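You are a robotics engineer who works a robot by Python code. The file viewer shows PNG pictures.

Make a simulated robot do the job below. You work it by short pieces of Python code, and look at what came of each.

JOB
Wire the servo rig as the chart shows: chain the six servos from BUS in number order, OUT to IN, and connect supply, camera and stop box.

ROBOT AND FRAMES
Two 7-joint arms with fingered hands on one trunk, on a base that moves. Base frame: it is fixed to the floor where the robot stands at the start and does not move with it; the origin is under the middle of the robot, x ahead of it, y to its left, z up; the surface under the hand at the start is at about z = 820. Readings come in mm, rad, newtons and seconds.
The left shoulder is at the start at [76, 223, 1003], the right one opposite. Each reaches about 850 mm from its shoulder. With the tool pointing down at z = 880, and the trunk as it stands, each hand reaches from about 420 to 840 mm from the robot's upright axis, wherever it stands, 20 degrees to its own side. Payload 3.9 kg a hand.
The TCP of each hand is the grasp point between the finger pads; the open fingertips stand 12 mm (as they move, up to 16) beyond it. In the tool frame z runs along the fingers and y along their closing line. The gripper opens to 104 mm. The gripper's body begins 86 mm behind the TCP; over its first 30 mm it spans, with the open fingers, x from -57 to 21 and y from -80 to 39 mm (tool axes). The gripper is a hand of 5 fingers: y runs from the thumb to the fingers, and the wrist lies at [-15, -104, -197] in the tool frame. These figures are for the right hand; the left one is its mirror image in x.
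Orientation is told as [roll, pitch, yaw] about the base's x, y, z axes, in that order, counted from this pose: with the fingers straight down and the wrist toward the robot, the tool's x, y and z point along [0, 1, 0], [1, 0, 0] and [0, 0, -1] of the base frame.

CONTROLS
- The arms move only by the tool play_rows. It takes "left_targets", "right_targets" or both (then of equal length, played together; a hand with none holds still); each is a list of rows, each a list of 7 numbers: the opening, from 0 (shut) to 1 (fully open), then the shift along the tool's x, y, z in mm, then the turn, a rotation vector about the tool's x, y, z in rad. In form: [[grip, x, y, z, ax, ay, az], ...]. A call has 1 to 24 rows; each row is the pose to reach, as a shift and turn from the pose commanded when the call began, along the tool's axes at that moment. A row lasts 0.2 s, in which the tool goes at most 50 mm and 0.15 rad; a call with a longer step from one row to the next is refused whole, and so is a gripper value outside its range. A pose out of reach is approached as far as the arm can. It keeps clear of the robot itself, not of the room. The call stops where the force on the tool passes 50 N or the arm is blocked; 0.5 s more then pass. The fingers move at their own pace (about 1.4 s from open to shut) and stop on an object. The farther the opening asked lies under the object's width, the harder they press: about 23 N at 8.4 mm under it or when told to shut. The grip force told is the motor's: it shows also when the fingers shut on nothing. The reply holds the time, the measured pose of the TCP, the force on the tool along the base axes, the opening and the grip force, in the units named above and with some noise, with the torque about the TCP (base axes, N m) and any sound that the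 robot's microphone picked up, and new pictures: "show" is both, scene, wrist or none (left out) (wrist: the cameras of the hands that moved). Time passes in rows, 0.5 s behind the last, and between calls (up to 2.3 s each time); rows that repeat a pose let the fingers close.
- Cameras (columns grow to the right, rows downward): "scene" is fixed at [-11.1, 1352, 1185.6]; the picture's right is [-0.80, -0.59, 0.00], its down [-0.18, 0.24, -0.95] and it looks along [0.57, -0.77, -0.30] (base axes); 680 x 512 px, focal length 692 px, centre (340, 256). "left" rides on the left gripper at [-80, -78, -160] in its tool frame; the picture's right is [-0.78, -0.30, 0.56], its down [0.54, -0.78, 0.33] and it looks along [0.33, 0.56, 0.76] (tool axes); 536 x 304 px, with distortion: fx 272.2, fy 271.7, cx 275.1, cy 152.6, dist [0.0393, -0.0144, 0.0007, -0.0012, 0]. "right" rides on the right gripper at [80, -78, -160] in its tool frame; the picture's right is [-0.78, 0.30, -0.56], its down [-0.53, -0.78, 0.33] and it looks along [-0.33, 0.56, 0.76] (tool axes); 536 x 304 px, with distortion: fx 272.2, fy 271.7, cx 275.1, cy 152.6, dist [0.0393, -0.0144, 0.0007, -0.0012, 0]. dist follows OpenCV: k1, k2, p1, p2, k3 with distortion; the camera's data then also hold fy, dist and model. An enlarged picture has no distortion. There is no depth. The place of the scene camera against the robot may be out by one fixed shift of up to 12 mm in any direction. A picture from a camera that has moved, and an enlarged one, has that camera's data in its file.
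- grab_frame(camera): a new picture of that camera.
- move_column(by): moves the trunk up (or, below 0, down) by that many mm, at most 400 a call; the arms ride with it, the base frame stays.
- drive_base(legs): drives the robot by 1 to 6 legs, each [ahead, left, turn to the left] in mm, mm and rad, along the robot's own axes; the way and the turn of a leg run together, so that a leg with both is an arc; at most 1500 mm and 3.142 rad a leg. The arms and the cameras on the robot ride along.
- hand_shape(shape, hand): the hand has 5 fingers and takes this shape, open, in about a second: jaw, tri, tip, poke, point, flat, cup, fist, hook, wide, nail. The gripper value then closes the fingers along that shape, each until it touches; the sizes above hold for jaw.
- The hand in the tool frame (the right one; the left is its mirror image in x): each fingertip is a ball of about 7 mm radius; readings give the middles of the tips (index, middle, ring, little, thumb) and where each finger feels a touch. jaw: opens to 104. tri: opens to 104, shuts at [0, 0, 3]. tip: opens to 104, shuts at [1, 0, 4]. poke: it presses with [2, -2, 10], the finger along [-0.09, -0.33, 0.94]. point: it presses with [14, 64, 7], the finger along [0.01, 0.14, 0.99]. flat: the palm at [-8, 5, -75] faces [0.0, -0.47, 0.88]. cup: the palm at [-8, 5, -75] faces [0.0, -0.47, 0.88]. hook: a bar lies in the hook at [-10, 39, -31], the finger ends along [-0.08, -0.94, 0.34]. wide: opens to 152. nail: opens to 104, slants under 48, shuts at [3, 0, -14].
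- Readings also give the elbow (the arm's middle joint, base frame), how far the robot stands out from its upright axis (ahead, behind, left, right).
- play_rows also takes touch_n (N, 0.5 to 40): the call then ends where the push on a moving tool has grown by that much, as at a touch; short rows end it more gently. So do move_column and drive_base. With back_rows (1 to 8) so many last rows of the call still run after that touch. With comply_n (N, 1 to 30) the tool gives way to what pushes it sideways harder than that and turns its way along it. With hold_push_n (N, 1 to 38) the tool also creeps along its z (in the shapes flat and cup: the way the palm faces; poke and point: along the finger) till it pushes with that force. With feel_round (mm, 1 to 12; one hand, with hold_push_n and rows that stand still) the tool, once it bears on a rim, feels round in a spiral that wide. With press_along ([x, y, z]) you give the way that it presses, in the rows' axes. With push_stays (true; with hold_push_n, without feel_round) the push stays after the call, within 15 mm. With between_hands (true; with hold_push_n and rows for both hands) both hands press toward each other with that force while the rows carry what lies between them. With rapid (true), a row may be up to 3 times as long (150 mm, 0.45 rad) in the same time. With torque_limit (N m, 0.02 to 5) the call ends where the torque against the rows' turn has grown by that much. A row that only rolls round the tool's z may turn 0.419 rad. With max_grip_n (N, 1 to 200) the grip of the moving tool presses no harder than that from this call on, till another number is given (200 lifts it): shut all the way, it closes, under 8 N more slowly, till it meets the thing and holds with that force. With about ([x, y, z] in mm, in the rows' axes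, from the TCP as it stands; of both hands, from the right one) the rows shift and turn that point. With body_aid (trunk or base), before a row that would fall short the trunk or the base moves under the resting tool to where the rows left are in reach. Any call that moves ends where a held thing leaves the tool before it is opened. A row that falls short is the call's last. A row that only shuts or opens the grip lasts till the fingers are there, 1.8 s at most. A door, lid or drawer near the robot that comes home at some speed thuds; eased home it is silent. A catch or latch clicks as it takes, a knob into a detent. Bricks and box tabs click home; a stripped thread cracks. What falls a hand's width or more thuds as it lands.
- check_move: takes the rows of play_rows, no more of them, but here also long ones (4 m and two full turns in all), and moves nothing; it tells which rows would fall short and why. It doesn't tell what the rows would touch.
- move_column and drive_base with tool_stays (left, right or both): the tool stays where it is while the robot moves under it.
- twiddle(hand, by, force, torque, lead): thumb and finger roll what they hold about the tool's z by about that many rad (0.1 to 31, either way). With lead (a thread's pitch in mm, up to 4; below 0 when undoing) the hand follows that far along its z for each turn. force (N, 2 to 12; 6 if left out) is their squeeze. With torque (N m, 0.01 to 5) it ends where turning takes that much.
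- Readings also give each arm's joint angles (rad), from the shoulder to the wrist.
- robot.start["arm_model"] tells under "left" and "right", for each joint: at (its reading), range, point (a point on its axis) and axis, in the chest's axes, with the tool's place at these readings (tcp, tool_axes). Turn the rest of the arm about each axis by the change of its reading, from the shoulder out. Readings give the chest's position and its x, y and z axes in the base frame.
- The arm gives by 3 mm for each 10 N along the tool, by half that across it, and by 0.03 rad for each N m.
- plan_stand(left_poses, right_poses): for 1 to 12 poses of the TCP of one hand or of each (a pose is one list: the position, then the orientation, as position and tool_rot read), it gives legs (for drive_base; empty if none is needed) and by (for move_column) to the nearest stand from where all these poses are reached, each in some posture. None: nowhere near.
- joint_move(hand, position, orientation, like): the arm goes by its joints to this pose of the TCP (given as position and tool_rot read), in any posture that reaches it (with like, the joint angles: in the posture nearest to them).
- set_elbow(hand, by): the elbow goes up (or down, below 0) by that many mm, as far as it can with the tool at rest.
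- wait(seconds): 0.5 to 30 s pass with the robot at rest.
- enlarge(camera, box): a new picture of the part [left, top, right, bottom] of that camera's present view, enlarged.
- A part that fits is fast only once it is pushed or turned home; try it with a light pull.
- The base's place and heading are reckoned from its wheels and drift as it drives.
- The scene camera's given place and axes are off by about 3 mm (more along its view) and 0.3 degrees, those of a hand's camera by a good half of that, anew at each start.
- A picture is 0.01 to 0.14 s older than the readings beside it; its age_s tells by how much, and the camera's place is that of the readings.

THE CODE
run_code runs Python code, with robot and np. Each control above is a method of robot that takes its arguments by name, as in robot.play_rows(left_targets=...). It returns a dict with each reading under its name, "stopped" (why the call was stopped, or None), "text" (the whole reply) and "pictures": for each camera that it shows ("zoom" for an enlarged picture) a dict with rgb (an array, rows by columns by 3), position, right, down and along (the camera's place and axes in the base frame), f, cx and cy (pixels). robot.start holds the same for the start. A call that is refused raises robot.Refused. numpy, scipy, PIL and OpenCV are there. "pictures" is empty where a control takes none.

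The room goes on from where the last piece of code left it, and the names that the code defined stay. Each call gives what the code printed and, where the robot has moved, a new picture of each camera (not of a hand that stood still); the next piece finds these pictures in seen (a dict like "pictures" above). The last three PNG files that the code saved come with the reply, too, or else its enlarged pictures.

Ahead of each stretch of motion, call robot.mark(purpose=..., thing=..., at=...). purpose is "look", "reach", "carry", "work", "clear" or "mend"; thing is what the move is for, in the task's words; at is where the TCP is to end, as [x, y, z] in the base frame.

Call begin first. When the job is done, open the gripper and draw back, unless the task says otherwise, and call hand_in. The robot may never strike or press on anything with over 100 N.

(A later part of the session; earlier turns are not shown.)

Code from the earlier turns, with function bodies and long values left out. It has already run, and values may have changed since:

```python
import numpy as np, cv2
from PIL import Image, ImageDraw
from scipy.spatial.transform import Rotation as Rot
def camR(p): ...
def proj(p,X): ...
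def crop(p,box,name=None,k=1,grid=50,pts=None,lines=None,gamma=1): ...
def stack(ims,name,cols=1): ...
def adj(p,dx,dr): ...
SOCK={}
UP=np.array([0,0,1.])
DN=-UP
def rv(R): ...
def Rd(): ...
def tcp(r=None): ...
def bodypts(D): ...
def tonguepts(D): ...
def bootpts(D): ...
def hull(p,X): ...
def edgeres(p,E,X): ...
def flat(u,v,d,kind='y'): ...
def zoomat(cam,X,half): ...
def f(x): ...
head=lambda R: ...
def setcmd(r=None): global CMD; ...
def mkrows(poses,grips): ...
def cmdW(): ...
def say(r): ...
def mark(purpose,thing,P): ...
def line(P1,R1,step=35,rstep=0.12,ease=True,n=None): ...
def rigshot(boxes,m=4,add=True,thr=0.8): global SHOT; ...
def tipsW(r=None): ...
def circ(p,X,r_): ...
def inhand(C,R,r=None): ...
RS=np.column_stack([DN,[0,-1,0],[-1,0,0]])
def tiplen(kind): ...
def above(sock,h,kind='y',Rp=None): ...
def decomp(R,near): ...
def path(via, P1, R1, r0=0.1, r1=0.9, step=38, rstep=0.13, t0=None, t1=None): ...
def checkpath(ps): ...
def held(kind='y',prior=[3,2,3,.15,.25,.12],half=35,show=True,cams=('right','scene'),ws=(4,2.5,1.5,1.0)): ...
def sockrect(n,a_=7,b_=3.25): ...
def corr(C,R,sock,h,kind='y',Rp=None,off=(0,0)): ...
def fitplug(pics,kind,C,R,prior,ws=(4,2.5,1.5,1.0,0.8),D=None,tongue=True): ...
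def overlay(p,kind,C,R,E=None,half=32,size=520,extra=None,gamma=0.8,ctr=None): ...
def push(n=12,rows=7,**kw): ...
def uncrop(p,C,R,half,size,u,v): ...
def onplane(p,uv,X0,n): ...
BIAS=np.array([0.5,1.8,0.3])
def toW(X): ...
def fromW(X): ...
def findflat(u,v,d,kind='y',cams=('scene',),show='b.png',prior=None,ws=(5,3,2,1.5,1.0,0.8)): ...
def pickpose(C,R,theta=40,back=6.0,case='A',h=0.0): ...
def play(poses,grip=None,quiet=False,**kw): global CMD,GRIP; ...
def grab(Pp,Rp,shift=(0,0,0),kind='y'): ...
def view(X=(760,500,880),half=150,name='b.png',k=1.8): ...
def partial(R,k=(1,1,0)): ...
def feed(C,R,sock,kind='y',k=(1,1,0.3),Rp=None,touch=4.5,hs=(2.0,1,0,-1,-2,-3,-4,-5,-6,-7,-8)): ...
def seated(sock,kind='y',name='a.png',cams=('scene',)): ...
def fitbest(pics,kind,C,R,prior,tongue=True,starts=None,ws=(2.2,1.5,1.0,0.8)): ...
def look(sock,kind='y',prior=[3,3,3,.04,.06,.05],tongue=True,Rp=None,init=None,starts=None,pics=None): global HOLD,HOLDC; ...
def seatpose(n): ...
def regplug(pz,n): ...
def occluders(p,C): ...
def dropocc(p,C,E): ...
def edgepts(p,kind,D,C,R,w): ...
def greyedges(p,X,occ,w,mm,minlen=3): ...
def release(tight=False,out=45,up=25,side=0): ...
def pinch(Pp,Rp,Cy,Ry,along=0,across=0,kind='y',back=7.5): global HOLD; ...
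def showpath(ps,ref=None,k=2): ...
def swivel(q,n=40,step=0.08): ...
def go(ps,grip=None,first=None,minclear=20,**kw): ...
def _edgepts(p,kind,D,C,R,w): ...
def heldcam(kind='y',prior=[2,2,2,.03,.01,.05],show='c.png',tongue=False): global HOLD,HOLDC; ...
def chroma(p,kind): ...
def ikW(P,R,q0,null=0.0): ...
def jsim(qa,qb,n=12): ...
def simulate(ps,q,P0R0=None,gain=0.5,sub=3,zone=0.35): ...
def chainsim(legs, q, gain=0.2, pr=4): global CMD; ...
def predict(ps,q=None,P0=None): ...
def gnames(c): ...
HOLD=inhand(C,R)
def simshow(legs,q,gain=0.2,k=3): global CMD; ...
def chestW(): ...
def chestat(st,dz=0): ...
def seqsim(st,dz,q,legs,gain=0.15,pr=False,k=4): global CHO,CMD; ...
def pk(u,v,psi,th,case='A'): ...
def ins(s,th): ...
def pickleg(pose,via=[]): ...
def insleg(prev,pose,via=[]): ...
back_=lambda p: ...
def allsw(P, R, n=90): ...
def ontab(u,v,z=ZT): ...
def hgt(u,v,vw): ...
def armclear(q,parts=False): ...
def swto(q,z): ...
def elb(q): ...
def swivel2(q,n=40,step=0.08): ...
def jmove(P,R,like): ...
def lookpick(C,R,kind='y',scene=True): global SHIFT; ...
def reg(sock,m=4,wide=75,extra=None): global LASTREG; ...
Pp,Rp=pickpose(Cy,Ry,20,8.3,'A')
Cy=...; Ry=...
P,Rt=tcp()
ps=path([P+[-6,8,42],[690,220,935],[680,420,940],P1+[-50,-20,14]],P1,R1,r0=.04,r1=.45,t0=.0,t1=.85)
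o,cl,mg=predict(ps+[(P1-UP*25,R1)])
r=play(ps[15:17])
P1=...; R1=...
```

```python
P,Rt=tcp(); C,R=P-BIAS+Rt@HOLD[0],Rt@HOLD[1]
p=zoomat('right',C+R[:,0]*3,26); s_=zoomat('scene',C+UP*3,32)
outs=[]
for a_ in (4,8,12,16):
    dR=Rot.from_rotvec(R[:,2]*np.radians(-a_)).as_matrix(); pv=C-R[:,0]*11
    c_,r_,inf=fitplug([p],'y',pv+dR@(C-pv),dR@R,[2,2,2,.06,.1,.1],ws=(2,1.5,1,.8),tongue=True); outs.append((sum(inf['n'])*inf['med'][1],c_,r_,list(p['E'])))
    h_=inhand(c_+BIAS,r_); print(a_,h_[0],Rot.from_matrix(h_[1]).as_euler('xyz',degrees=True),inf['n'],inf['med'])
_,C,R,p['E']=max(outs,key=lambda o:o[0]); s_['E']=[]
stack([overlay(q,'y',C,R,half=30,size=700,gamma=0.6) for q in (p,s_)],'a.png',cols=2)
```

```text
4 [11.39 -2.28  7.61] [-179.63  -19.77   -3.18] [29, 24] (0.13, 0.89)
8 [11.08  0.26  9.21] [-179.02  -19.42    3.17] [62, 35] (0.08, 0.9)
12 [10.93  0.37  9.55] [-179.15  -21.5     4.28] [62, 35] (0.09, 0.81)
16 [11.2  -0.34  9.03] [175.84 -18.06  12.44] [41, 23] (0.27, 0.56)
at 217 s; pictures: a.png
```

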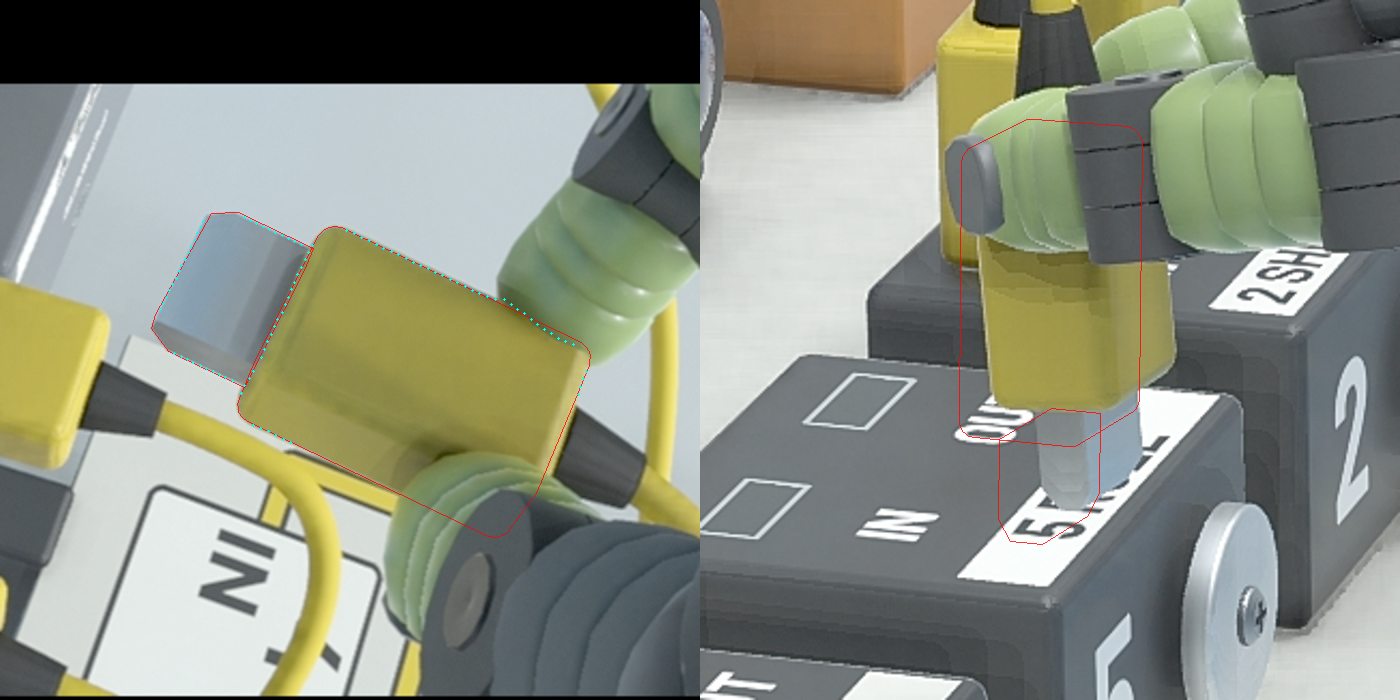

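```python
HOLD=inhand(C+BIAS,R); HOLDC=(camR(p)@(C-p['position']),camR(p)@R)
P1,R1=above('3OUT',13); P1=P1+[1.5,0,-1.5]; print(P1,decomp(R1,80))
ps=path([P1+[-30,-12,8]],P1,R1,r0=.05,r1=.8)
r=go(ps,touch_n=5)
LASTREG=np.array([-2.5,0.,2.5,0,0,0])
C,R,pics,inf=look('3OUT',prior=[3,3,3,.08,.08,.06])
```

```text
[748.16 653.24 914.31] (np.float64(182.03107264422113), np.float64(-70.57969920770057), array([ 0.02,  0.  , -0.05]))
rows 4 arm clearance 78 joint margin 0.55 lowest elbow 1095 end q [ 2.03  0.43 -2.02  1.61  0.35 -0.87  0.36] [ 566.  257. 1095.]
t 221.7 stop: None | W [750.92 652.33 913.7 ] err [ 2.76 -0.91 -0.61] [ 0.23  0.2  -0.03] F [0.26 0.12 0.2 ] w 13.6 g 10.7 q [2.026, 0.431, -2.021, 1.609, 0.346, -0.866, 0.37] elb [ 566.  257. 1098.]
    right_touch : [[1.6, 8.5, 3.1], None, None, None, [0.2, -8.3, 2.7]]
    right joints allow a turn about the tool's z of : [3.142, -2.443]
    stops so far : 2
registration kept from before 8.6 [-2.5  0.   2.5]
  score 112 tip [-4.65 -6.33 15.84] turn [ 1.92 -6.11 -5.91] [59, 14, 36, 17] (0.09, 0.89)
  score 111 tip [-1.88 -5.18 15.83] turn [ 1.03 -2.04 -0.61] [79, 12, 35, 9] (0.09, 0.82)
  score 110 tip [-4.83 -6.41 15.88] turn [ 2.2  -6.53 -4.2 ] [59, 15, 36, 17] (0.1, 0.87)
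held [ 9.   -4.36  1.3 ] [175.74 -13.56   0.74]
at 223 s; pictures: scene, right, a.png
```

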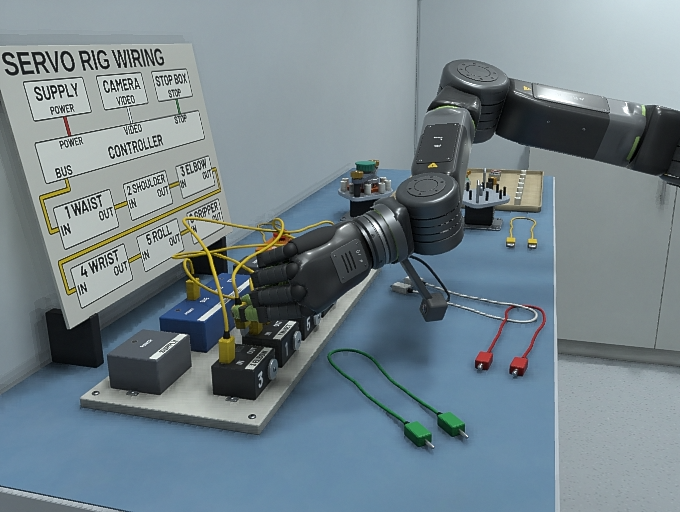

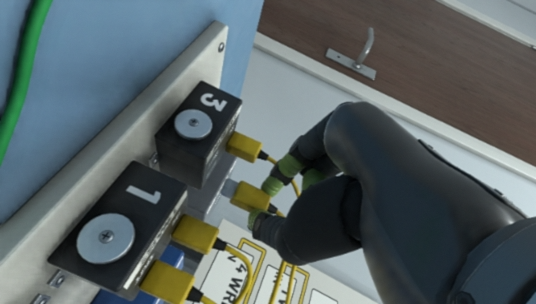

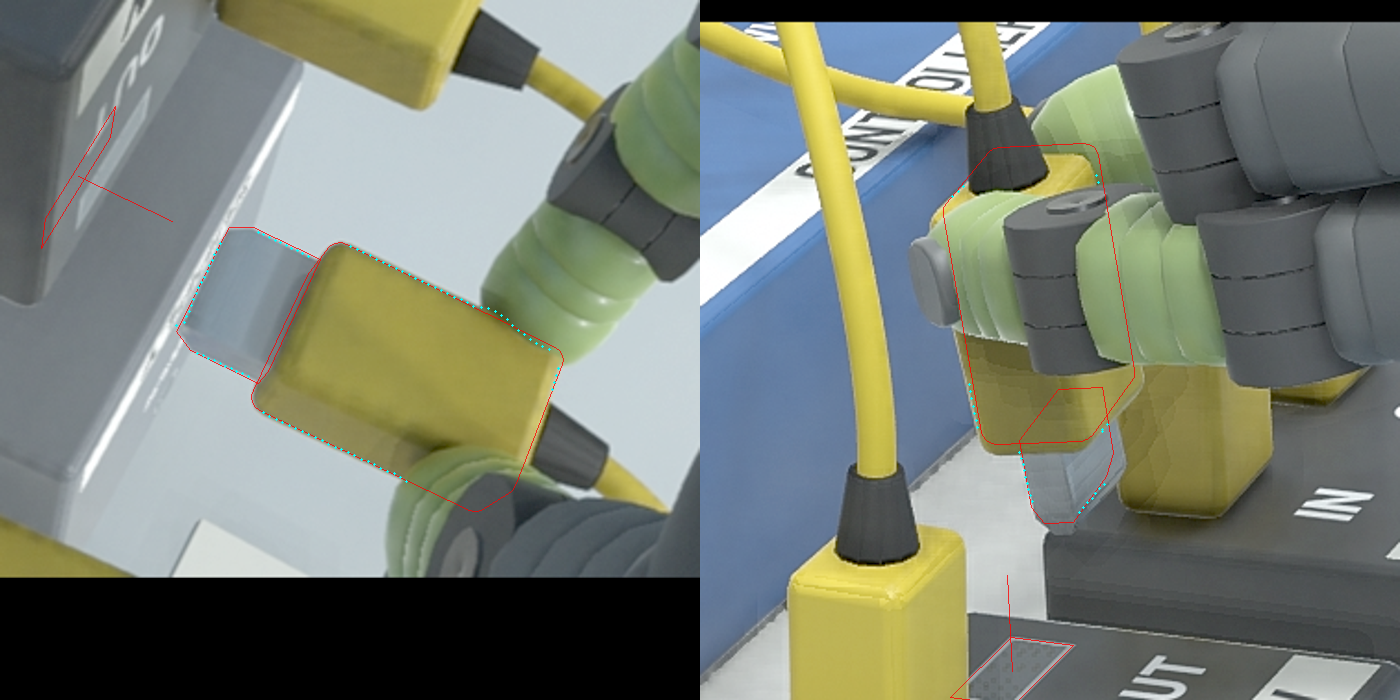

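```python
pz=zoomat('right',SOCK['3OUT']+[-4,10,16],40)
pr_=regplug(pz,'3IN')
Cs,Rs_=seatpose('3IN')
overlay(pr_,'y',Cs,Rs_,half=40,size=800,gamma=0.6,extra=[sockrect('3OUT')],ctr=SOCK['3OUT']+[0,12,12]).save('b.png')
```

```text
neighbour seen at offset [-0.28  2.21 -0.38] [92, 0] (0.14, 0.96)
at 226 s; pictures: c.png, b.png
```

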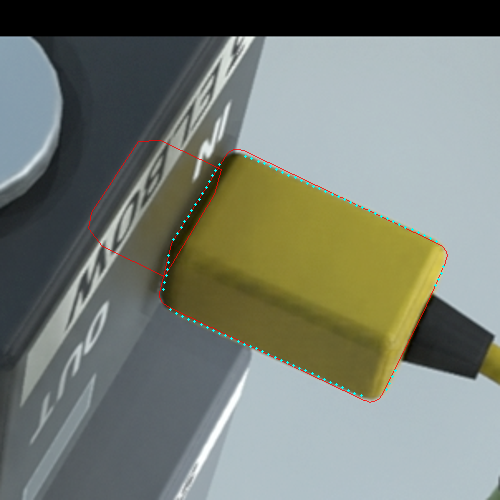

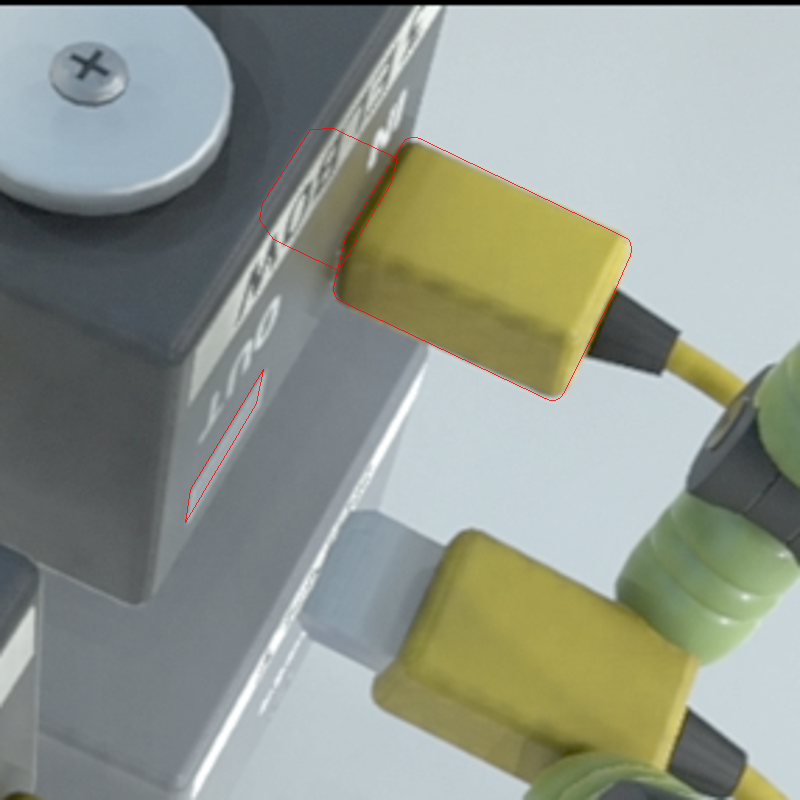

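```python
def looknb(sock,nb,tilts=(0,),**kw):
    global LASTREG
    S=SOCK[sock]; pz=zoomat('right',S+[-4,0,18],33); p=regplug(pz,nb); LASTREG=np.r_[p['position']-pz['position'],0,0,0]
    return look(sock,pics=[p,zoomat('scene',S+UP*18,35)],**kw)
Cg=SOCK['3OUT']+[-5,-8,14]; Rg=Rot.from_rotvec(np.radians([0,5,0])).as_matrix()@RS
C,R,pics,inf=looknb('3OUT','3IN',prior=[3,3,3,.08,.08,.06],init=(Cg-Rg[:,0]*tiplen('y'),Rg),starts=[(a,b) for a in (-3,-1,1,3) for b in (-.7,.7)])
```

```text
neighbour seen at offset [-0.32  2.16 -0.38] [92, 0] (0.13, 0.93)
  score 124 tip [-5.04 -8.51 13.68] turn [  1.13 -10.44  -5.65] [59, 39, 36, 15] (0.09, 0.83)
  score 120 tip [-2.6  -7.61 13.37] turn [-0.91 -3.18 -4.23] [79, 33, 36, 8] (0.16, 0.77)
  score 119 tip [-4.77 -8.8  13.65] turn [ 1.98 -9.55 -6.32] [58, 38, 36, 15] (0.07, 0.81)
held [10.97 -6.69  3.22] [175.73  -9.21   1.45]
at 226 s; pictures: c.png, a.png
```

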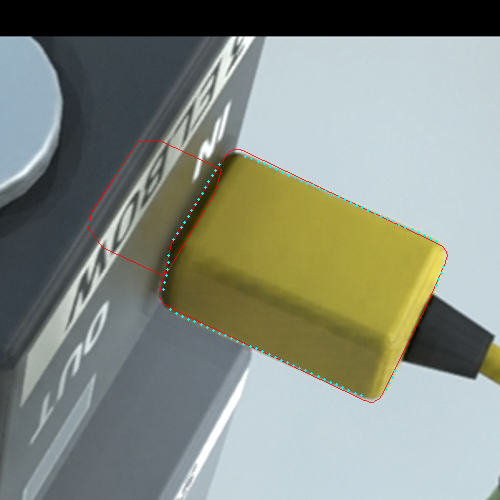

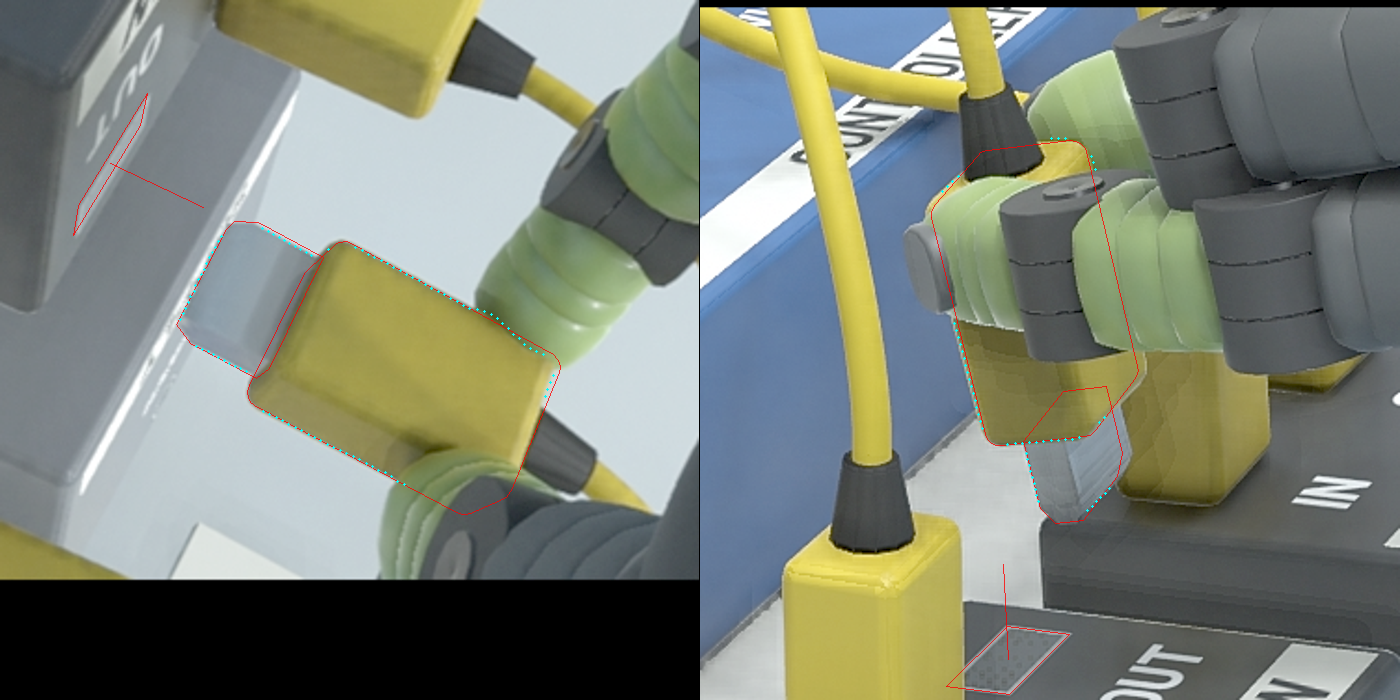

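```python
def corr(C,R,sock,h,kind='y',Rp=None,off=(0,0)):
    Rp=RS if Rp is None else Rp; Pc,Rc=cmdW(); dR=Rp@R.T; Cn=SOCK[sock]+UP*h-Rp[:,0]*tiplen(kind)+[off[0],off[1],0]
    return Cn+dR@(Pc-C),dR@Rc
Pn,Rn=corr(C,R,'3OUT',3.5,Rp=partial(R,(1,.2,.7))); print(Pn,decomp(Rn,80),'cam',Pn+Rn@[80,-78,-160])
mark('work','fourth yellow cable, plug into servo 3 OUT',Pn-UP*12.5)
Pc,Rc=cmdW()
r=go(path([Pc+(Pn-Pc)*[.75,.75,.35]],Pn,Rn,r0=0,r1=.8,step=3.5))
C,R,pics,inf=looknb('3OUT','3IN',prior=[3,3,3,.06,.06,.05],starts=[(a,b) for a in (-3,-1,1,3) for b in (-.7,.7)])
```

```text
[755.29 659.92 903.81] (np.float64(177.974388189131), np.float64(-72.45510086050687), array([ 0.01,  0.  , -0.03])) cam [575.94 587.46 878.  ]
rows 5 arm clearance 70 joint margin 0.55 lowest elbow 1084 end q [ 1.98  0.37 -2.02  1.56  0.29 -0.96  0.42] [ 565.  277. 1084.]
t 227.3 stop: None | W [752.34 659.37 903.  ] err [-2.95 -0.55 -0.81] [-0.28 -0.25 -0.03] F [-0.49 -0.46  0.  ] w 13.6 g 10.1 q [1.974, 0.368, -2.014, 1.553, 0.283, -0.962, 0.417] elb [ 564.  278. 1086.]
    right_touch : [[0.8, 8.4, 2.4], None, None, None, [1.1, -7.5, 2.8]]
    right joints allow a turn about the tool's z of : [2.618, -2.094]
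    stops so far : 2
neighbour seen at offset [-0.16  4.57 -1.4 ] [81, 0] (0.14, 0.94)
  score 115 tip [-0.73 -0.43  3.68] turn [ 0.6  -9.89 -2.33] [59, 24, 35, 24] (0.09, 0.81)
  score 109 tip [-0.77 -0.65  3.7 ] turn [  1.34 -10.18  -2.83] [59, 25, 35, 23] (0.08, 0.77)
  score 109 tip [-0.63 -0.66  3.67] turn [ 1.32 -9.46 -2.24] [58, 24, 35, 24] (0.05, 0.77)
held [ 9.32 -6.1   5.56] [175.29  -7.45   0.72]
at 228 s; pictures: scene, right, c.png, a.png
```

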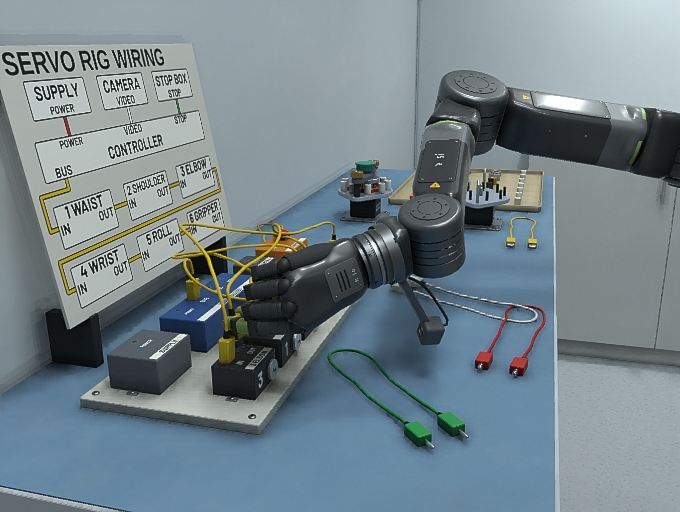

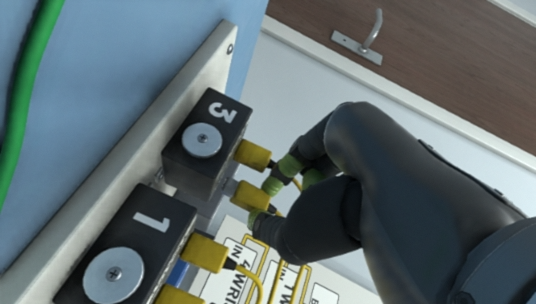

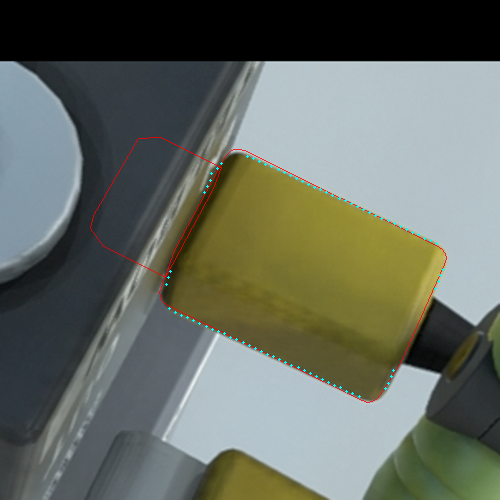

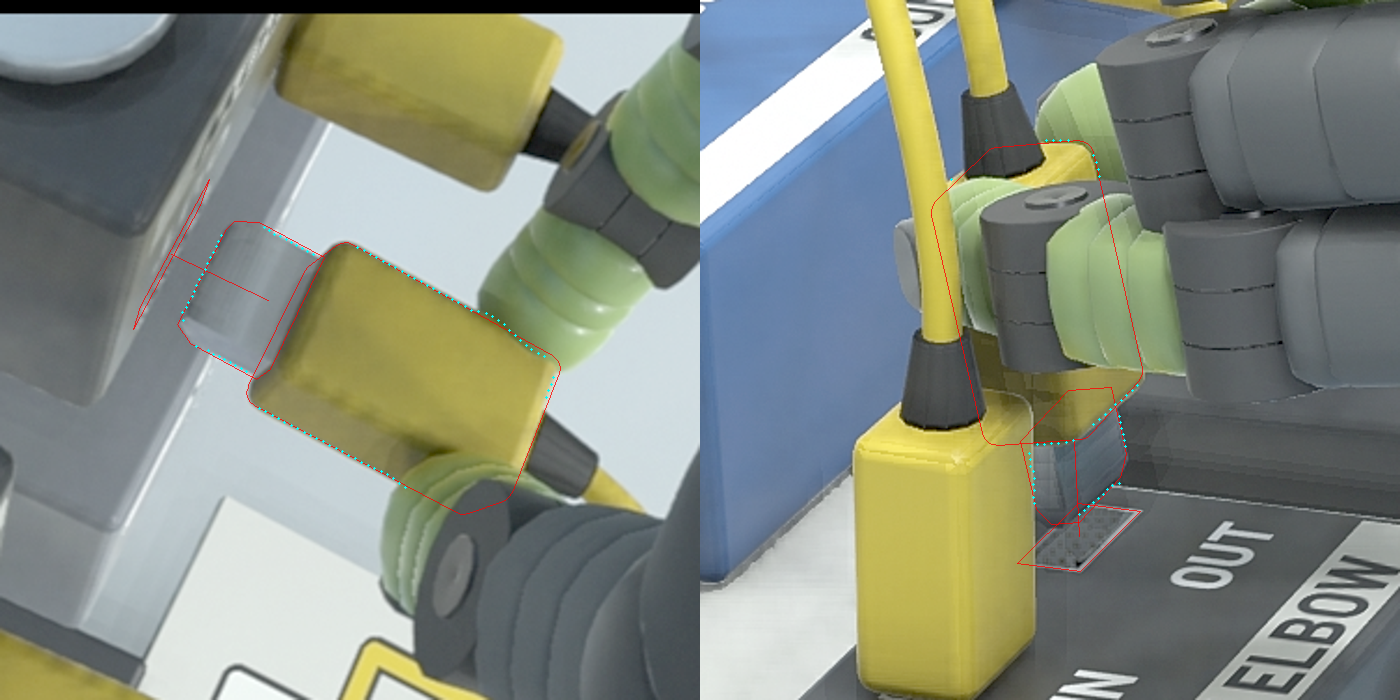

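```python
Rp_=partial(R,(.5,.1,.6)); h0=(C+R[:,0]*tiplen('y')-SOCK['3OUT'])[2]; z0=tcp()[0][2]
rows=[corr(C,R,'3OUT',h_,'y',Rp_,off=(0.1+min(0,h_+0.5)*0.35,0)) for h_ in (2.5,1.2,0,-1,-2,-3,-4,-5)]
r=play(rows,touch_n=3.0); print('depth by arm',h0+tcp()[0][2]-z0)
C,R,pics,inf=looknb('3OUT','3IN',prior=[3,3,3,.06,.06,.05],tongue=False,starts=[(a,b) for a in (-2,0,2) for b in (-.7,.7)])
```

```text
t 229.8 stop: stopped in row 8 (right hand): the force on the tool changed by as much as was asked; the commanded pose now lies on the row's line, as far along as the tool got | W [752.21 661.34 898.1 ] err [1.   1.73 3.72] [-0.23 -0.04 -0.06] F [ 0.46 -0.49  1.9 ] w 14.6 g 13.6 q [1.951, 0.353, -2.012, 1.543, 0.257, -1.004, 0.435] elb [ 562.  284. 1077.]
    right_touch : [[0.6, 10.1, 2.0], None, None, None, [0.7, -6.8, 3.2]]
    right joints allow a turn about the tool's z of : [2.443, -2.094]
    stops so far : 2
    stopped in row 8 (right hand) : the force on the tool changed by as much as was asked; the commanded pose now lies on the row's line, as far along as the tool got
depth by arm -1.2214414744494206
neighbour seen at offset [-0.36  4.27 -0.36] [90, 0] (0.13, 0.94)
  score 74 tip [ 0.03  0.08 -1.51] turn [ 0.44 -8.4  -0.97] [59, 24, 0, 0] (0.06, 0.89)
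  score 74 tip [ 0.06  0.07 -1.51] turn [ 0.44 -8.29 -1.18] [59, 24, 0, 0] (0.06, 0.89)
  score 74 tip [ 0.2   0.02 -1.51] turn [ 0.61 -7.92 -1.31] [59, 24, 0, 0] (0.06, 0.89)
held [ 9.47 -7.58  6.03] [175.19  -7.91   0.74]
at 230 s; pictures: scene, right, c.png, a.png
```

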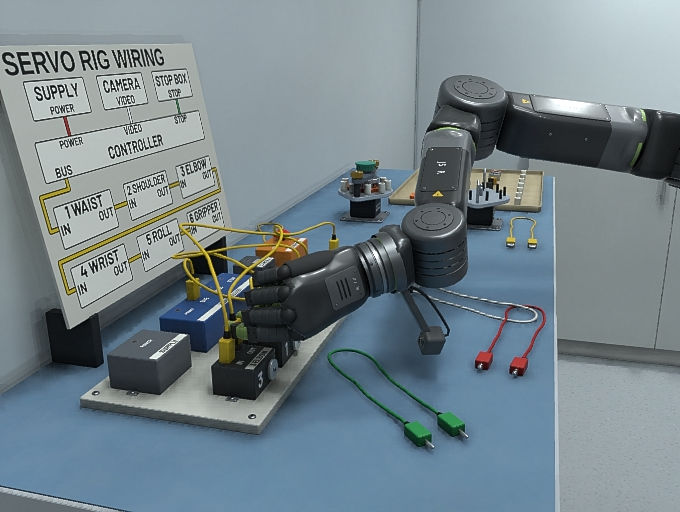

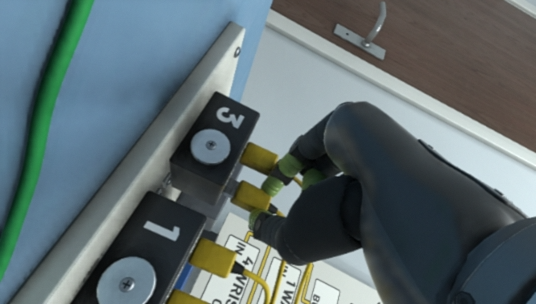

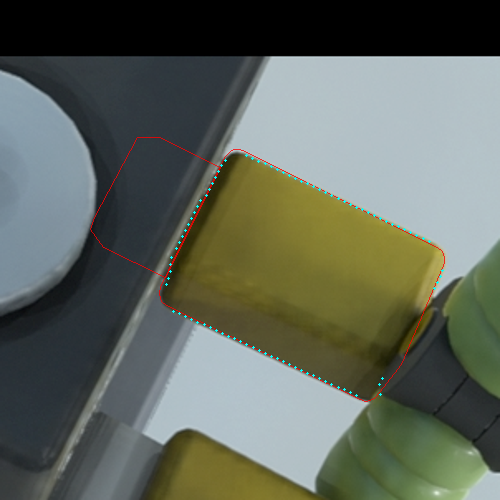

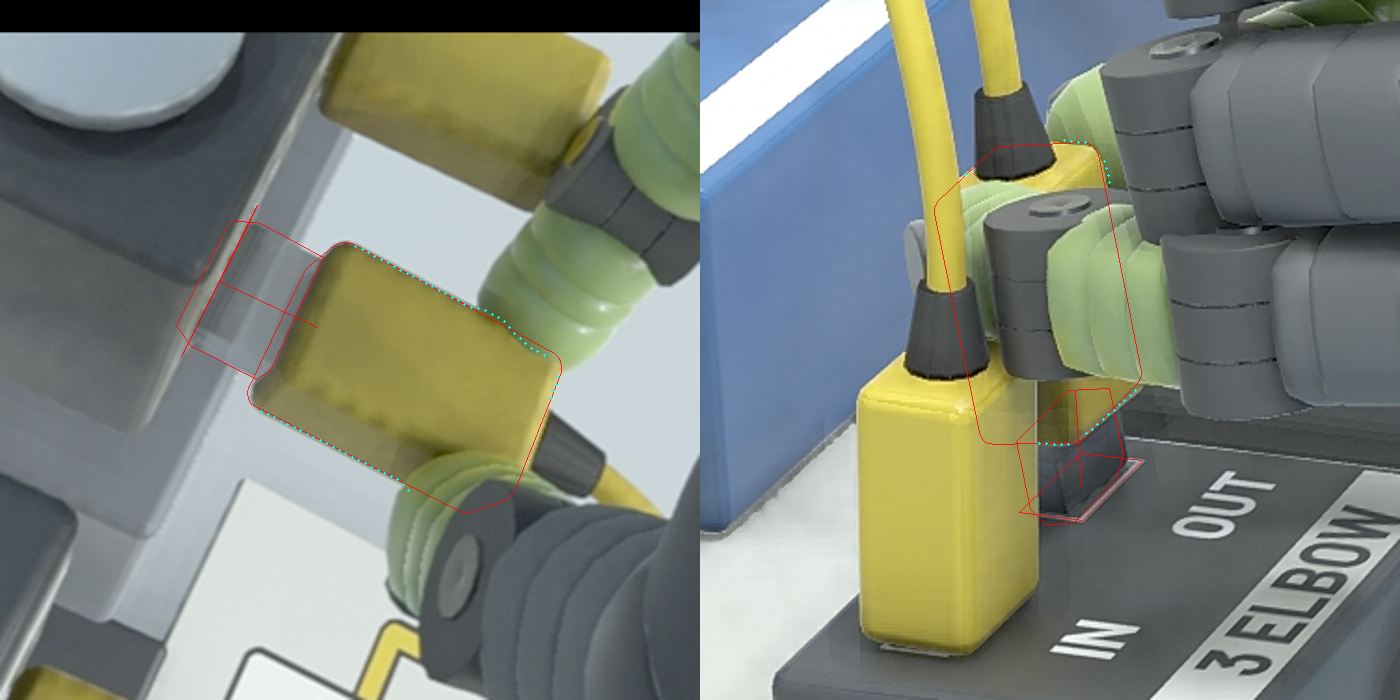

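```python
Pc,Rc=cmdW()
r=play([(Pc+[-4.6*s,-0.3*s,0],Rc) for s in (0.05,.25,.5,.75,.95,1,1)],hold_push_n=5,press_along=[float(v) for v in Rc.T@DN])
Rg=Rot.from_rotvec(np.radians([0,2,0])).as_matrix()@RS
C,R,pics,inf=looknb('3OUT','3IN',prior=[3,3,3,.06,.08,.05],tongue=False,init=(SOCK['3OUT']-UP*3-Rg[:,0]*tiplen('y'),Rg),starts=[(a,b) for a in (-1,1) for b in (-1.5,0,1.5)])
```

```text
t 231.4 stop: None | W [747.76 660.53 898.6 ] err [ 0.15 -0.51  0.5 ] [ 0.05 -0.12  0.06] F [ 0.96 -0.57  4.9 ] w 13.2 g 22.9 q [1.95, 0.353, -2.011, 1.557, 0.248, -1.018, 0.44] elb [ 564.  285. 1074.]
    right_touch : [[-0.2, 8.4, 3.0], None, None, None, [-1.1, -7.6, 2.3]]
    right joints allow a turn about the tool's z of : [2.443, -2.094]
    stops so far : 2
neighbour seen at offset [-0.4   5.18 -0.38] [40, 0] (0.15, 0.85)
  score 52 tip [-0.02 -1.68 -0.88] turn [ 0.47  0.64 -2.69] [53, 24, 0, 0] (0.18, 0.68)
  score 52 tip [-0.28 -1.66 -0.88] turn [ 0.53 -0.02 -1.93] [55, 26, 0, 0] (0.18, 0.64)
  score 44 tip [-0.56 -0.96 -1.01] turn [-1.48 -1.11 -0.35] [40, 31, 0, 0] (0.19, 0.62)
held [ 8.87 -8.52  6.93] [173.45 -16.82   1.36]
at 232 s; pictures: scene, right, c.png, a.png
```

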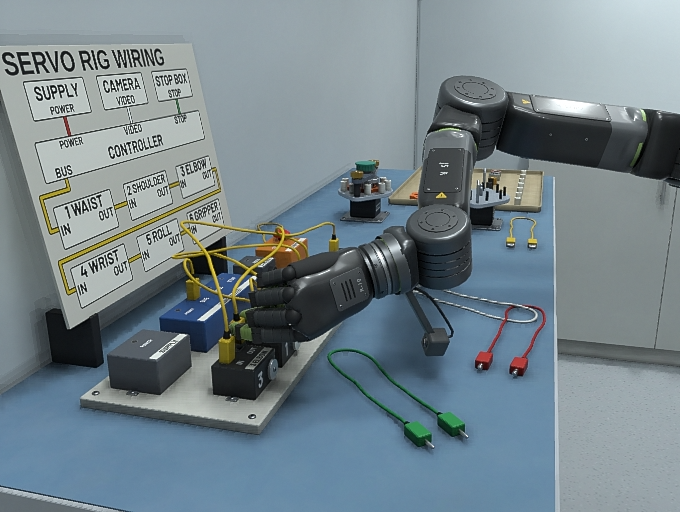

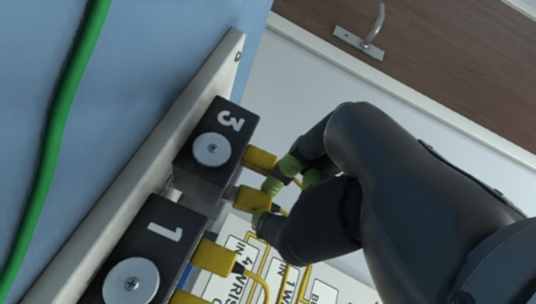

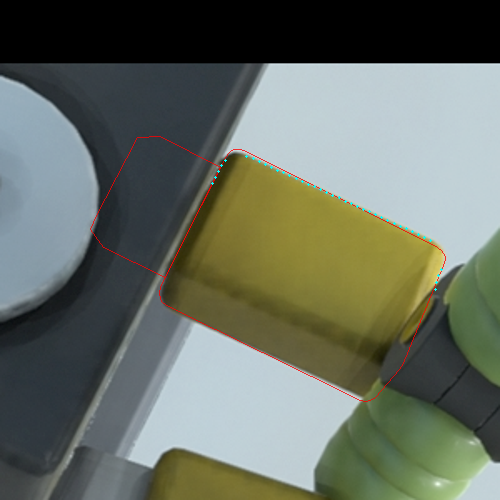

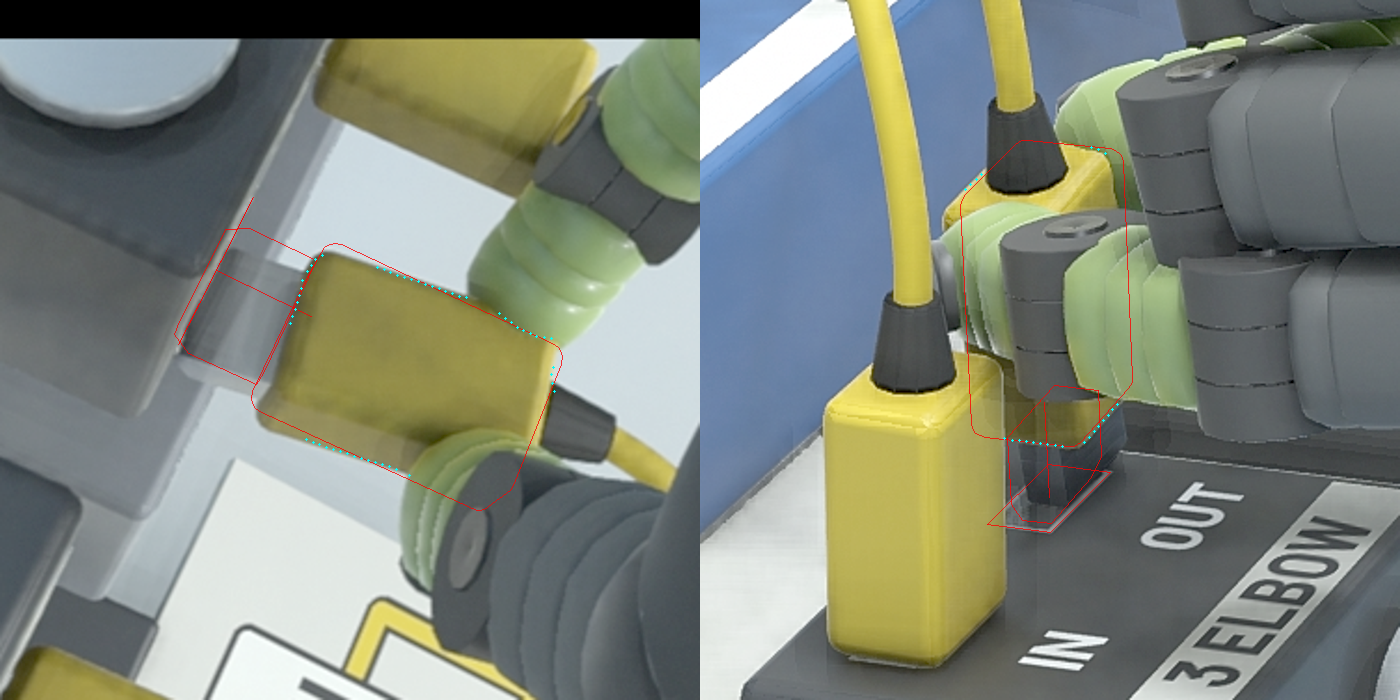

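```python
def multi(pics,kind,S,cands,prior,tongue=True,top=4):
    outs=[]
    for d,w in cands:
        Rg=Rot.from_rotvec(np.radians(w)).as_matrix()@RS
        c_,r_,inf=fitplug(pics,kind,S+d-Rg[:,0]*tiplen(kind),Rg,prior,ws=(1.8,1.3,1,.8),tongue=tongue)
        outs.append((sum(inf['n'])*inf['med'][1] if inf['med'] else 0,c_,r_,inf,[list(p['E']) for p in pics]))
    outs.sort(key=lambda o:-o[0])
    for sc,c_,r_,inf,_ in outs[:top]: print('  score',round(sc),'tip',c_+r_[:,0]*tiplen(kind)-S,'turn',np.degrees(rv(RS@r_.T)),inf['n'],inf['med'])
    for p,E in zip(pics,outs[0][4]): p['E']=E
    return outs[0][1],outs[0][2]
S=SOCK['3OUT']; pz=zoomat('right',S+[-4,0,18],33); p=adj(pz,np.array([0.36,-4.3,0.36]),np.zeros(3)); pics=[p,zoomat('scene',S+UP*18,35)]
C,R=multi(pics,'y',S,[(np.array([du,dv,0.1]),(wx,wy,0)) for du in (-2.5,-1) for dv in (-3.5,-2) for wx in (-6,-3) for wy in (5,8)],[2,2,1,.06,.06,.06])
stack([overlay(q,'y',C,R,half=34,size=700,gamma=0.6,extra=[sockrect('3OUT')]) for q in pics],'a.png',cols=2)
cam=pz['position']; print(cam)
pc_=zoomat('scene',cam,50); L=[np.array([[cam[0]-10+a,cam[1],z] for a in (-35,35)]) for z in (822,832,842,852,862)]
crop(pc_,[0,0,680,512],'b.png',k=1.5,grid=0,lines=[proj(pc_,l) for l in L]) if False else None
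im=Image.fromarray(pc_['rgb']); d=ImageDraw.Draw(im)
for l in L: d.line([tuple(x) for x in proj(pc_,l)],fill=(255,0,0)); d.text(tuple(proj(pc_,l)[0]),str(int(l[0][2])),fill=(255,255,0))
d.ellipse([*(proj(pc_,cam)[0]-3),*(proj(pc_,cam)[0]+3)],outline=(0,255,0)); im.resize((1020,768)).save('b.png')
```

```text
score 103 tip [-1.19 -3.3  -0.13] turn [ 7.1  -2.29 -3.  ] [51, 29, 33, 19] (0.13, 0.78)
  score 103 tip [-1.2  -3.27 -0.14] turn [ 7.06 -2.3  -3.2 ] [52, 32, 33, 18] (0.14, 0.76)
  score 102 tip [-1.28 -3.2  -0.2 ] turn [ 6.71 -2.27 -1.16] [54, 34, 33, 22] (0.15, 0.71)
  score 97 tip [-1.19 -3.13 -0.18] turn [ 6.35 -2.14 -2.79] [51, 33, 32, 19] (0.13, 0.72)
[567.07 592.28 869.02]
at 232 s; pictures: a.png, b.png
```

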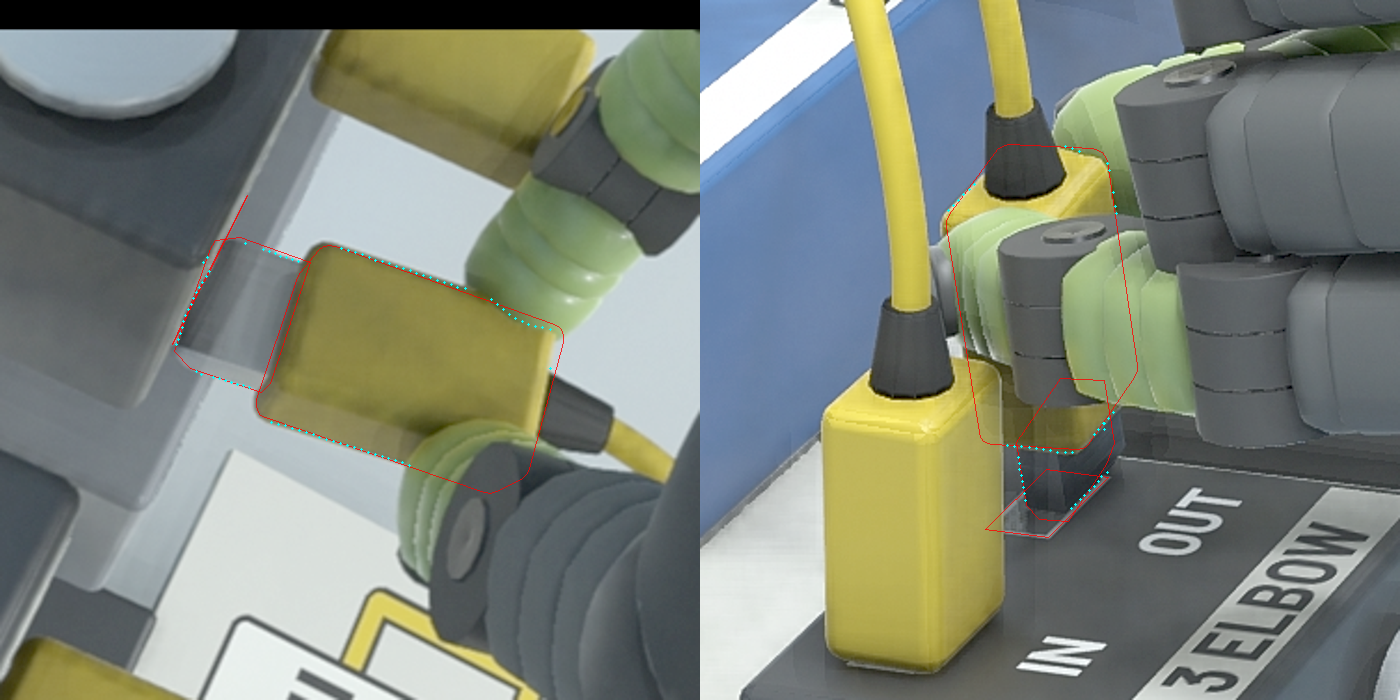

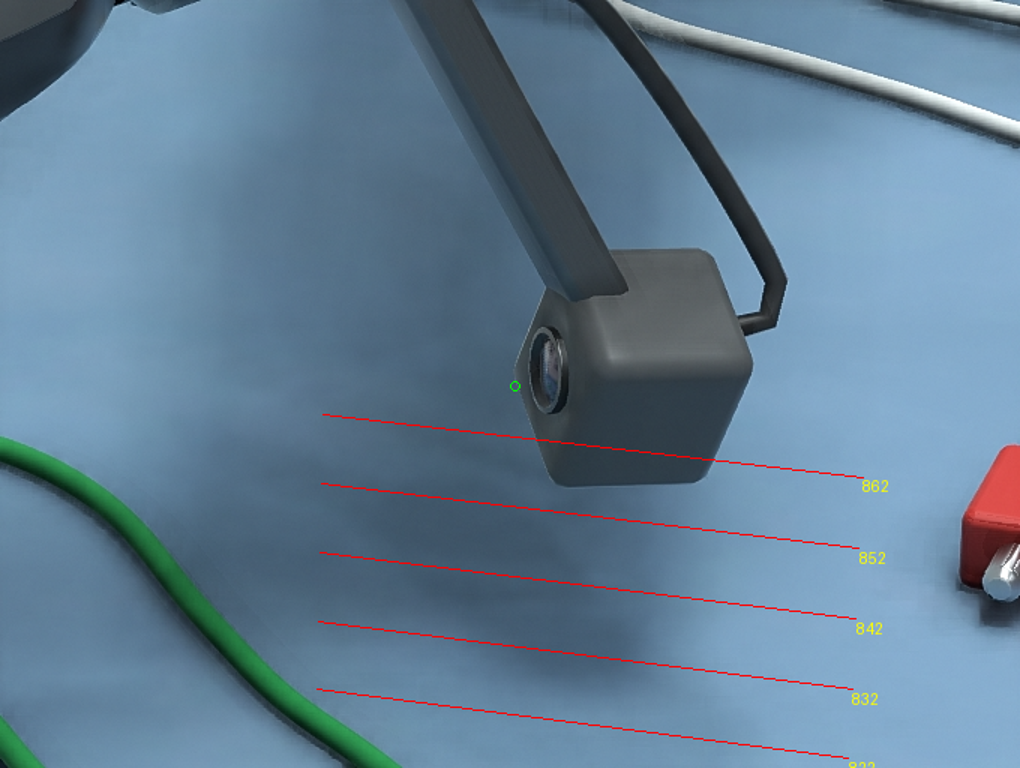

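```python
Pn,Rn=corr(C,R,'3OUT',2.0,Rp=partial(R,(.85,.15,.6))); print(Pn,decomp(Rn,80),'cam',Pn+Rn@[80,-78,-160])
mark('mend','fourth yellow cable, plug into servo 3 OUT',Pn)
Pc,Rc=cmdW()
r=go([(Pc+UP*1.5,Rc)]+[(Pc+(Pn-Pc)*s*[1,1,0]+UP*(1.5+(Pn[2]-Pc[2]-1.5)*s),Rc@Rot.from_rotvec(rv(Rc.T@Rn)*s).as_matrix()) for s in (.3,.7,1)])
pz=zoomat('right',S+[-4,0,18],33); p=regplug(pz,'3IN'); pics=[p,zoomat('scene',S+UP*18,35)]
C,R=multi(pics,'y',S,[(np.array([du,dv+wx*.55,dz]),(wx,wy,0)) for du in (-1.5,0) for dv in (-.8,.8) for wx in (-1,4) for wy in (3,7) for dz in (2,4)],[2,2,2,.06,.06,.06])
stack([overlay(q,'y',C,R,half=34,size=700,gamma=0.6,extra=[sockrect('3OUT')]) for q in pics],'a.png',cols=2)
```

```text
[749.05 660.59 901.69] (np.float64(174.70140856833962), np.float64(-73.77800041203385), array([-0.02,  0.  ,  0.07])) cam [566.84 601.8  863.91]
rows 4 arm clearance 71 joint margin 0.55 lowest elbow 1066 end q [ 1.91  0.36 -1.98  1.56  0.16 -1.06  0.54] [ 566.  281. 1066.]
t 232.8 stop: None | W [748.86 659.48 897.8 ] err [-0.19 -1.11 -3.89] [0.15 0.04 0.21] F [ 0.66 -1.1   2.9 ] w 13.2 g 23.2 q [1.906, 0.368, -1.974, 1.566, 0.147, -1.059, 0.545] elb [ 565.  282. 1061.]
    right_touch : [[0.6, 8.7, 2.4], None, None, None, [0.7, -7.0, 1.1]]
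    right joints allow a turn about the tool's z of : [2.269, -2.269]
    stops so far : 2
neighbour seen at offset [ 0.44  4.65 -0.14] [89, 0] (0.09, 0.94)
  score 121 tip [-1.03 -0.22 -0.42] turn [-0.44 -3.38  1.86] [49, 29, 36, 22] (0.08, 0.89)
  score 121 tip [-1.04 -0.14 -0.45] turn [-0.83 -3.15  2.95] [49, 28, 36, 21] (0.07, 0.9)
  score 121 tip [-1.04 -0.14 -0.44] turn [-0.8  -3.28  3.05] [49, 28, 36, 21] (0.08, 0.9)
  score 117 tip [-1.11  0.16 -0.45] turn [-1.92 -3.58  2.54] [49, 30, 36, 20] (0.08, 0.87)
at 233 s; pictures: scene, right, c.png, a.png
```

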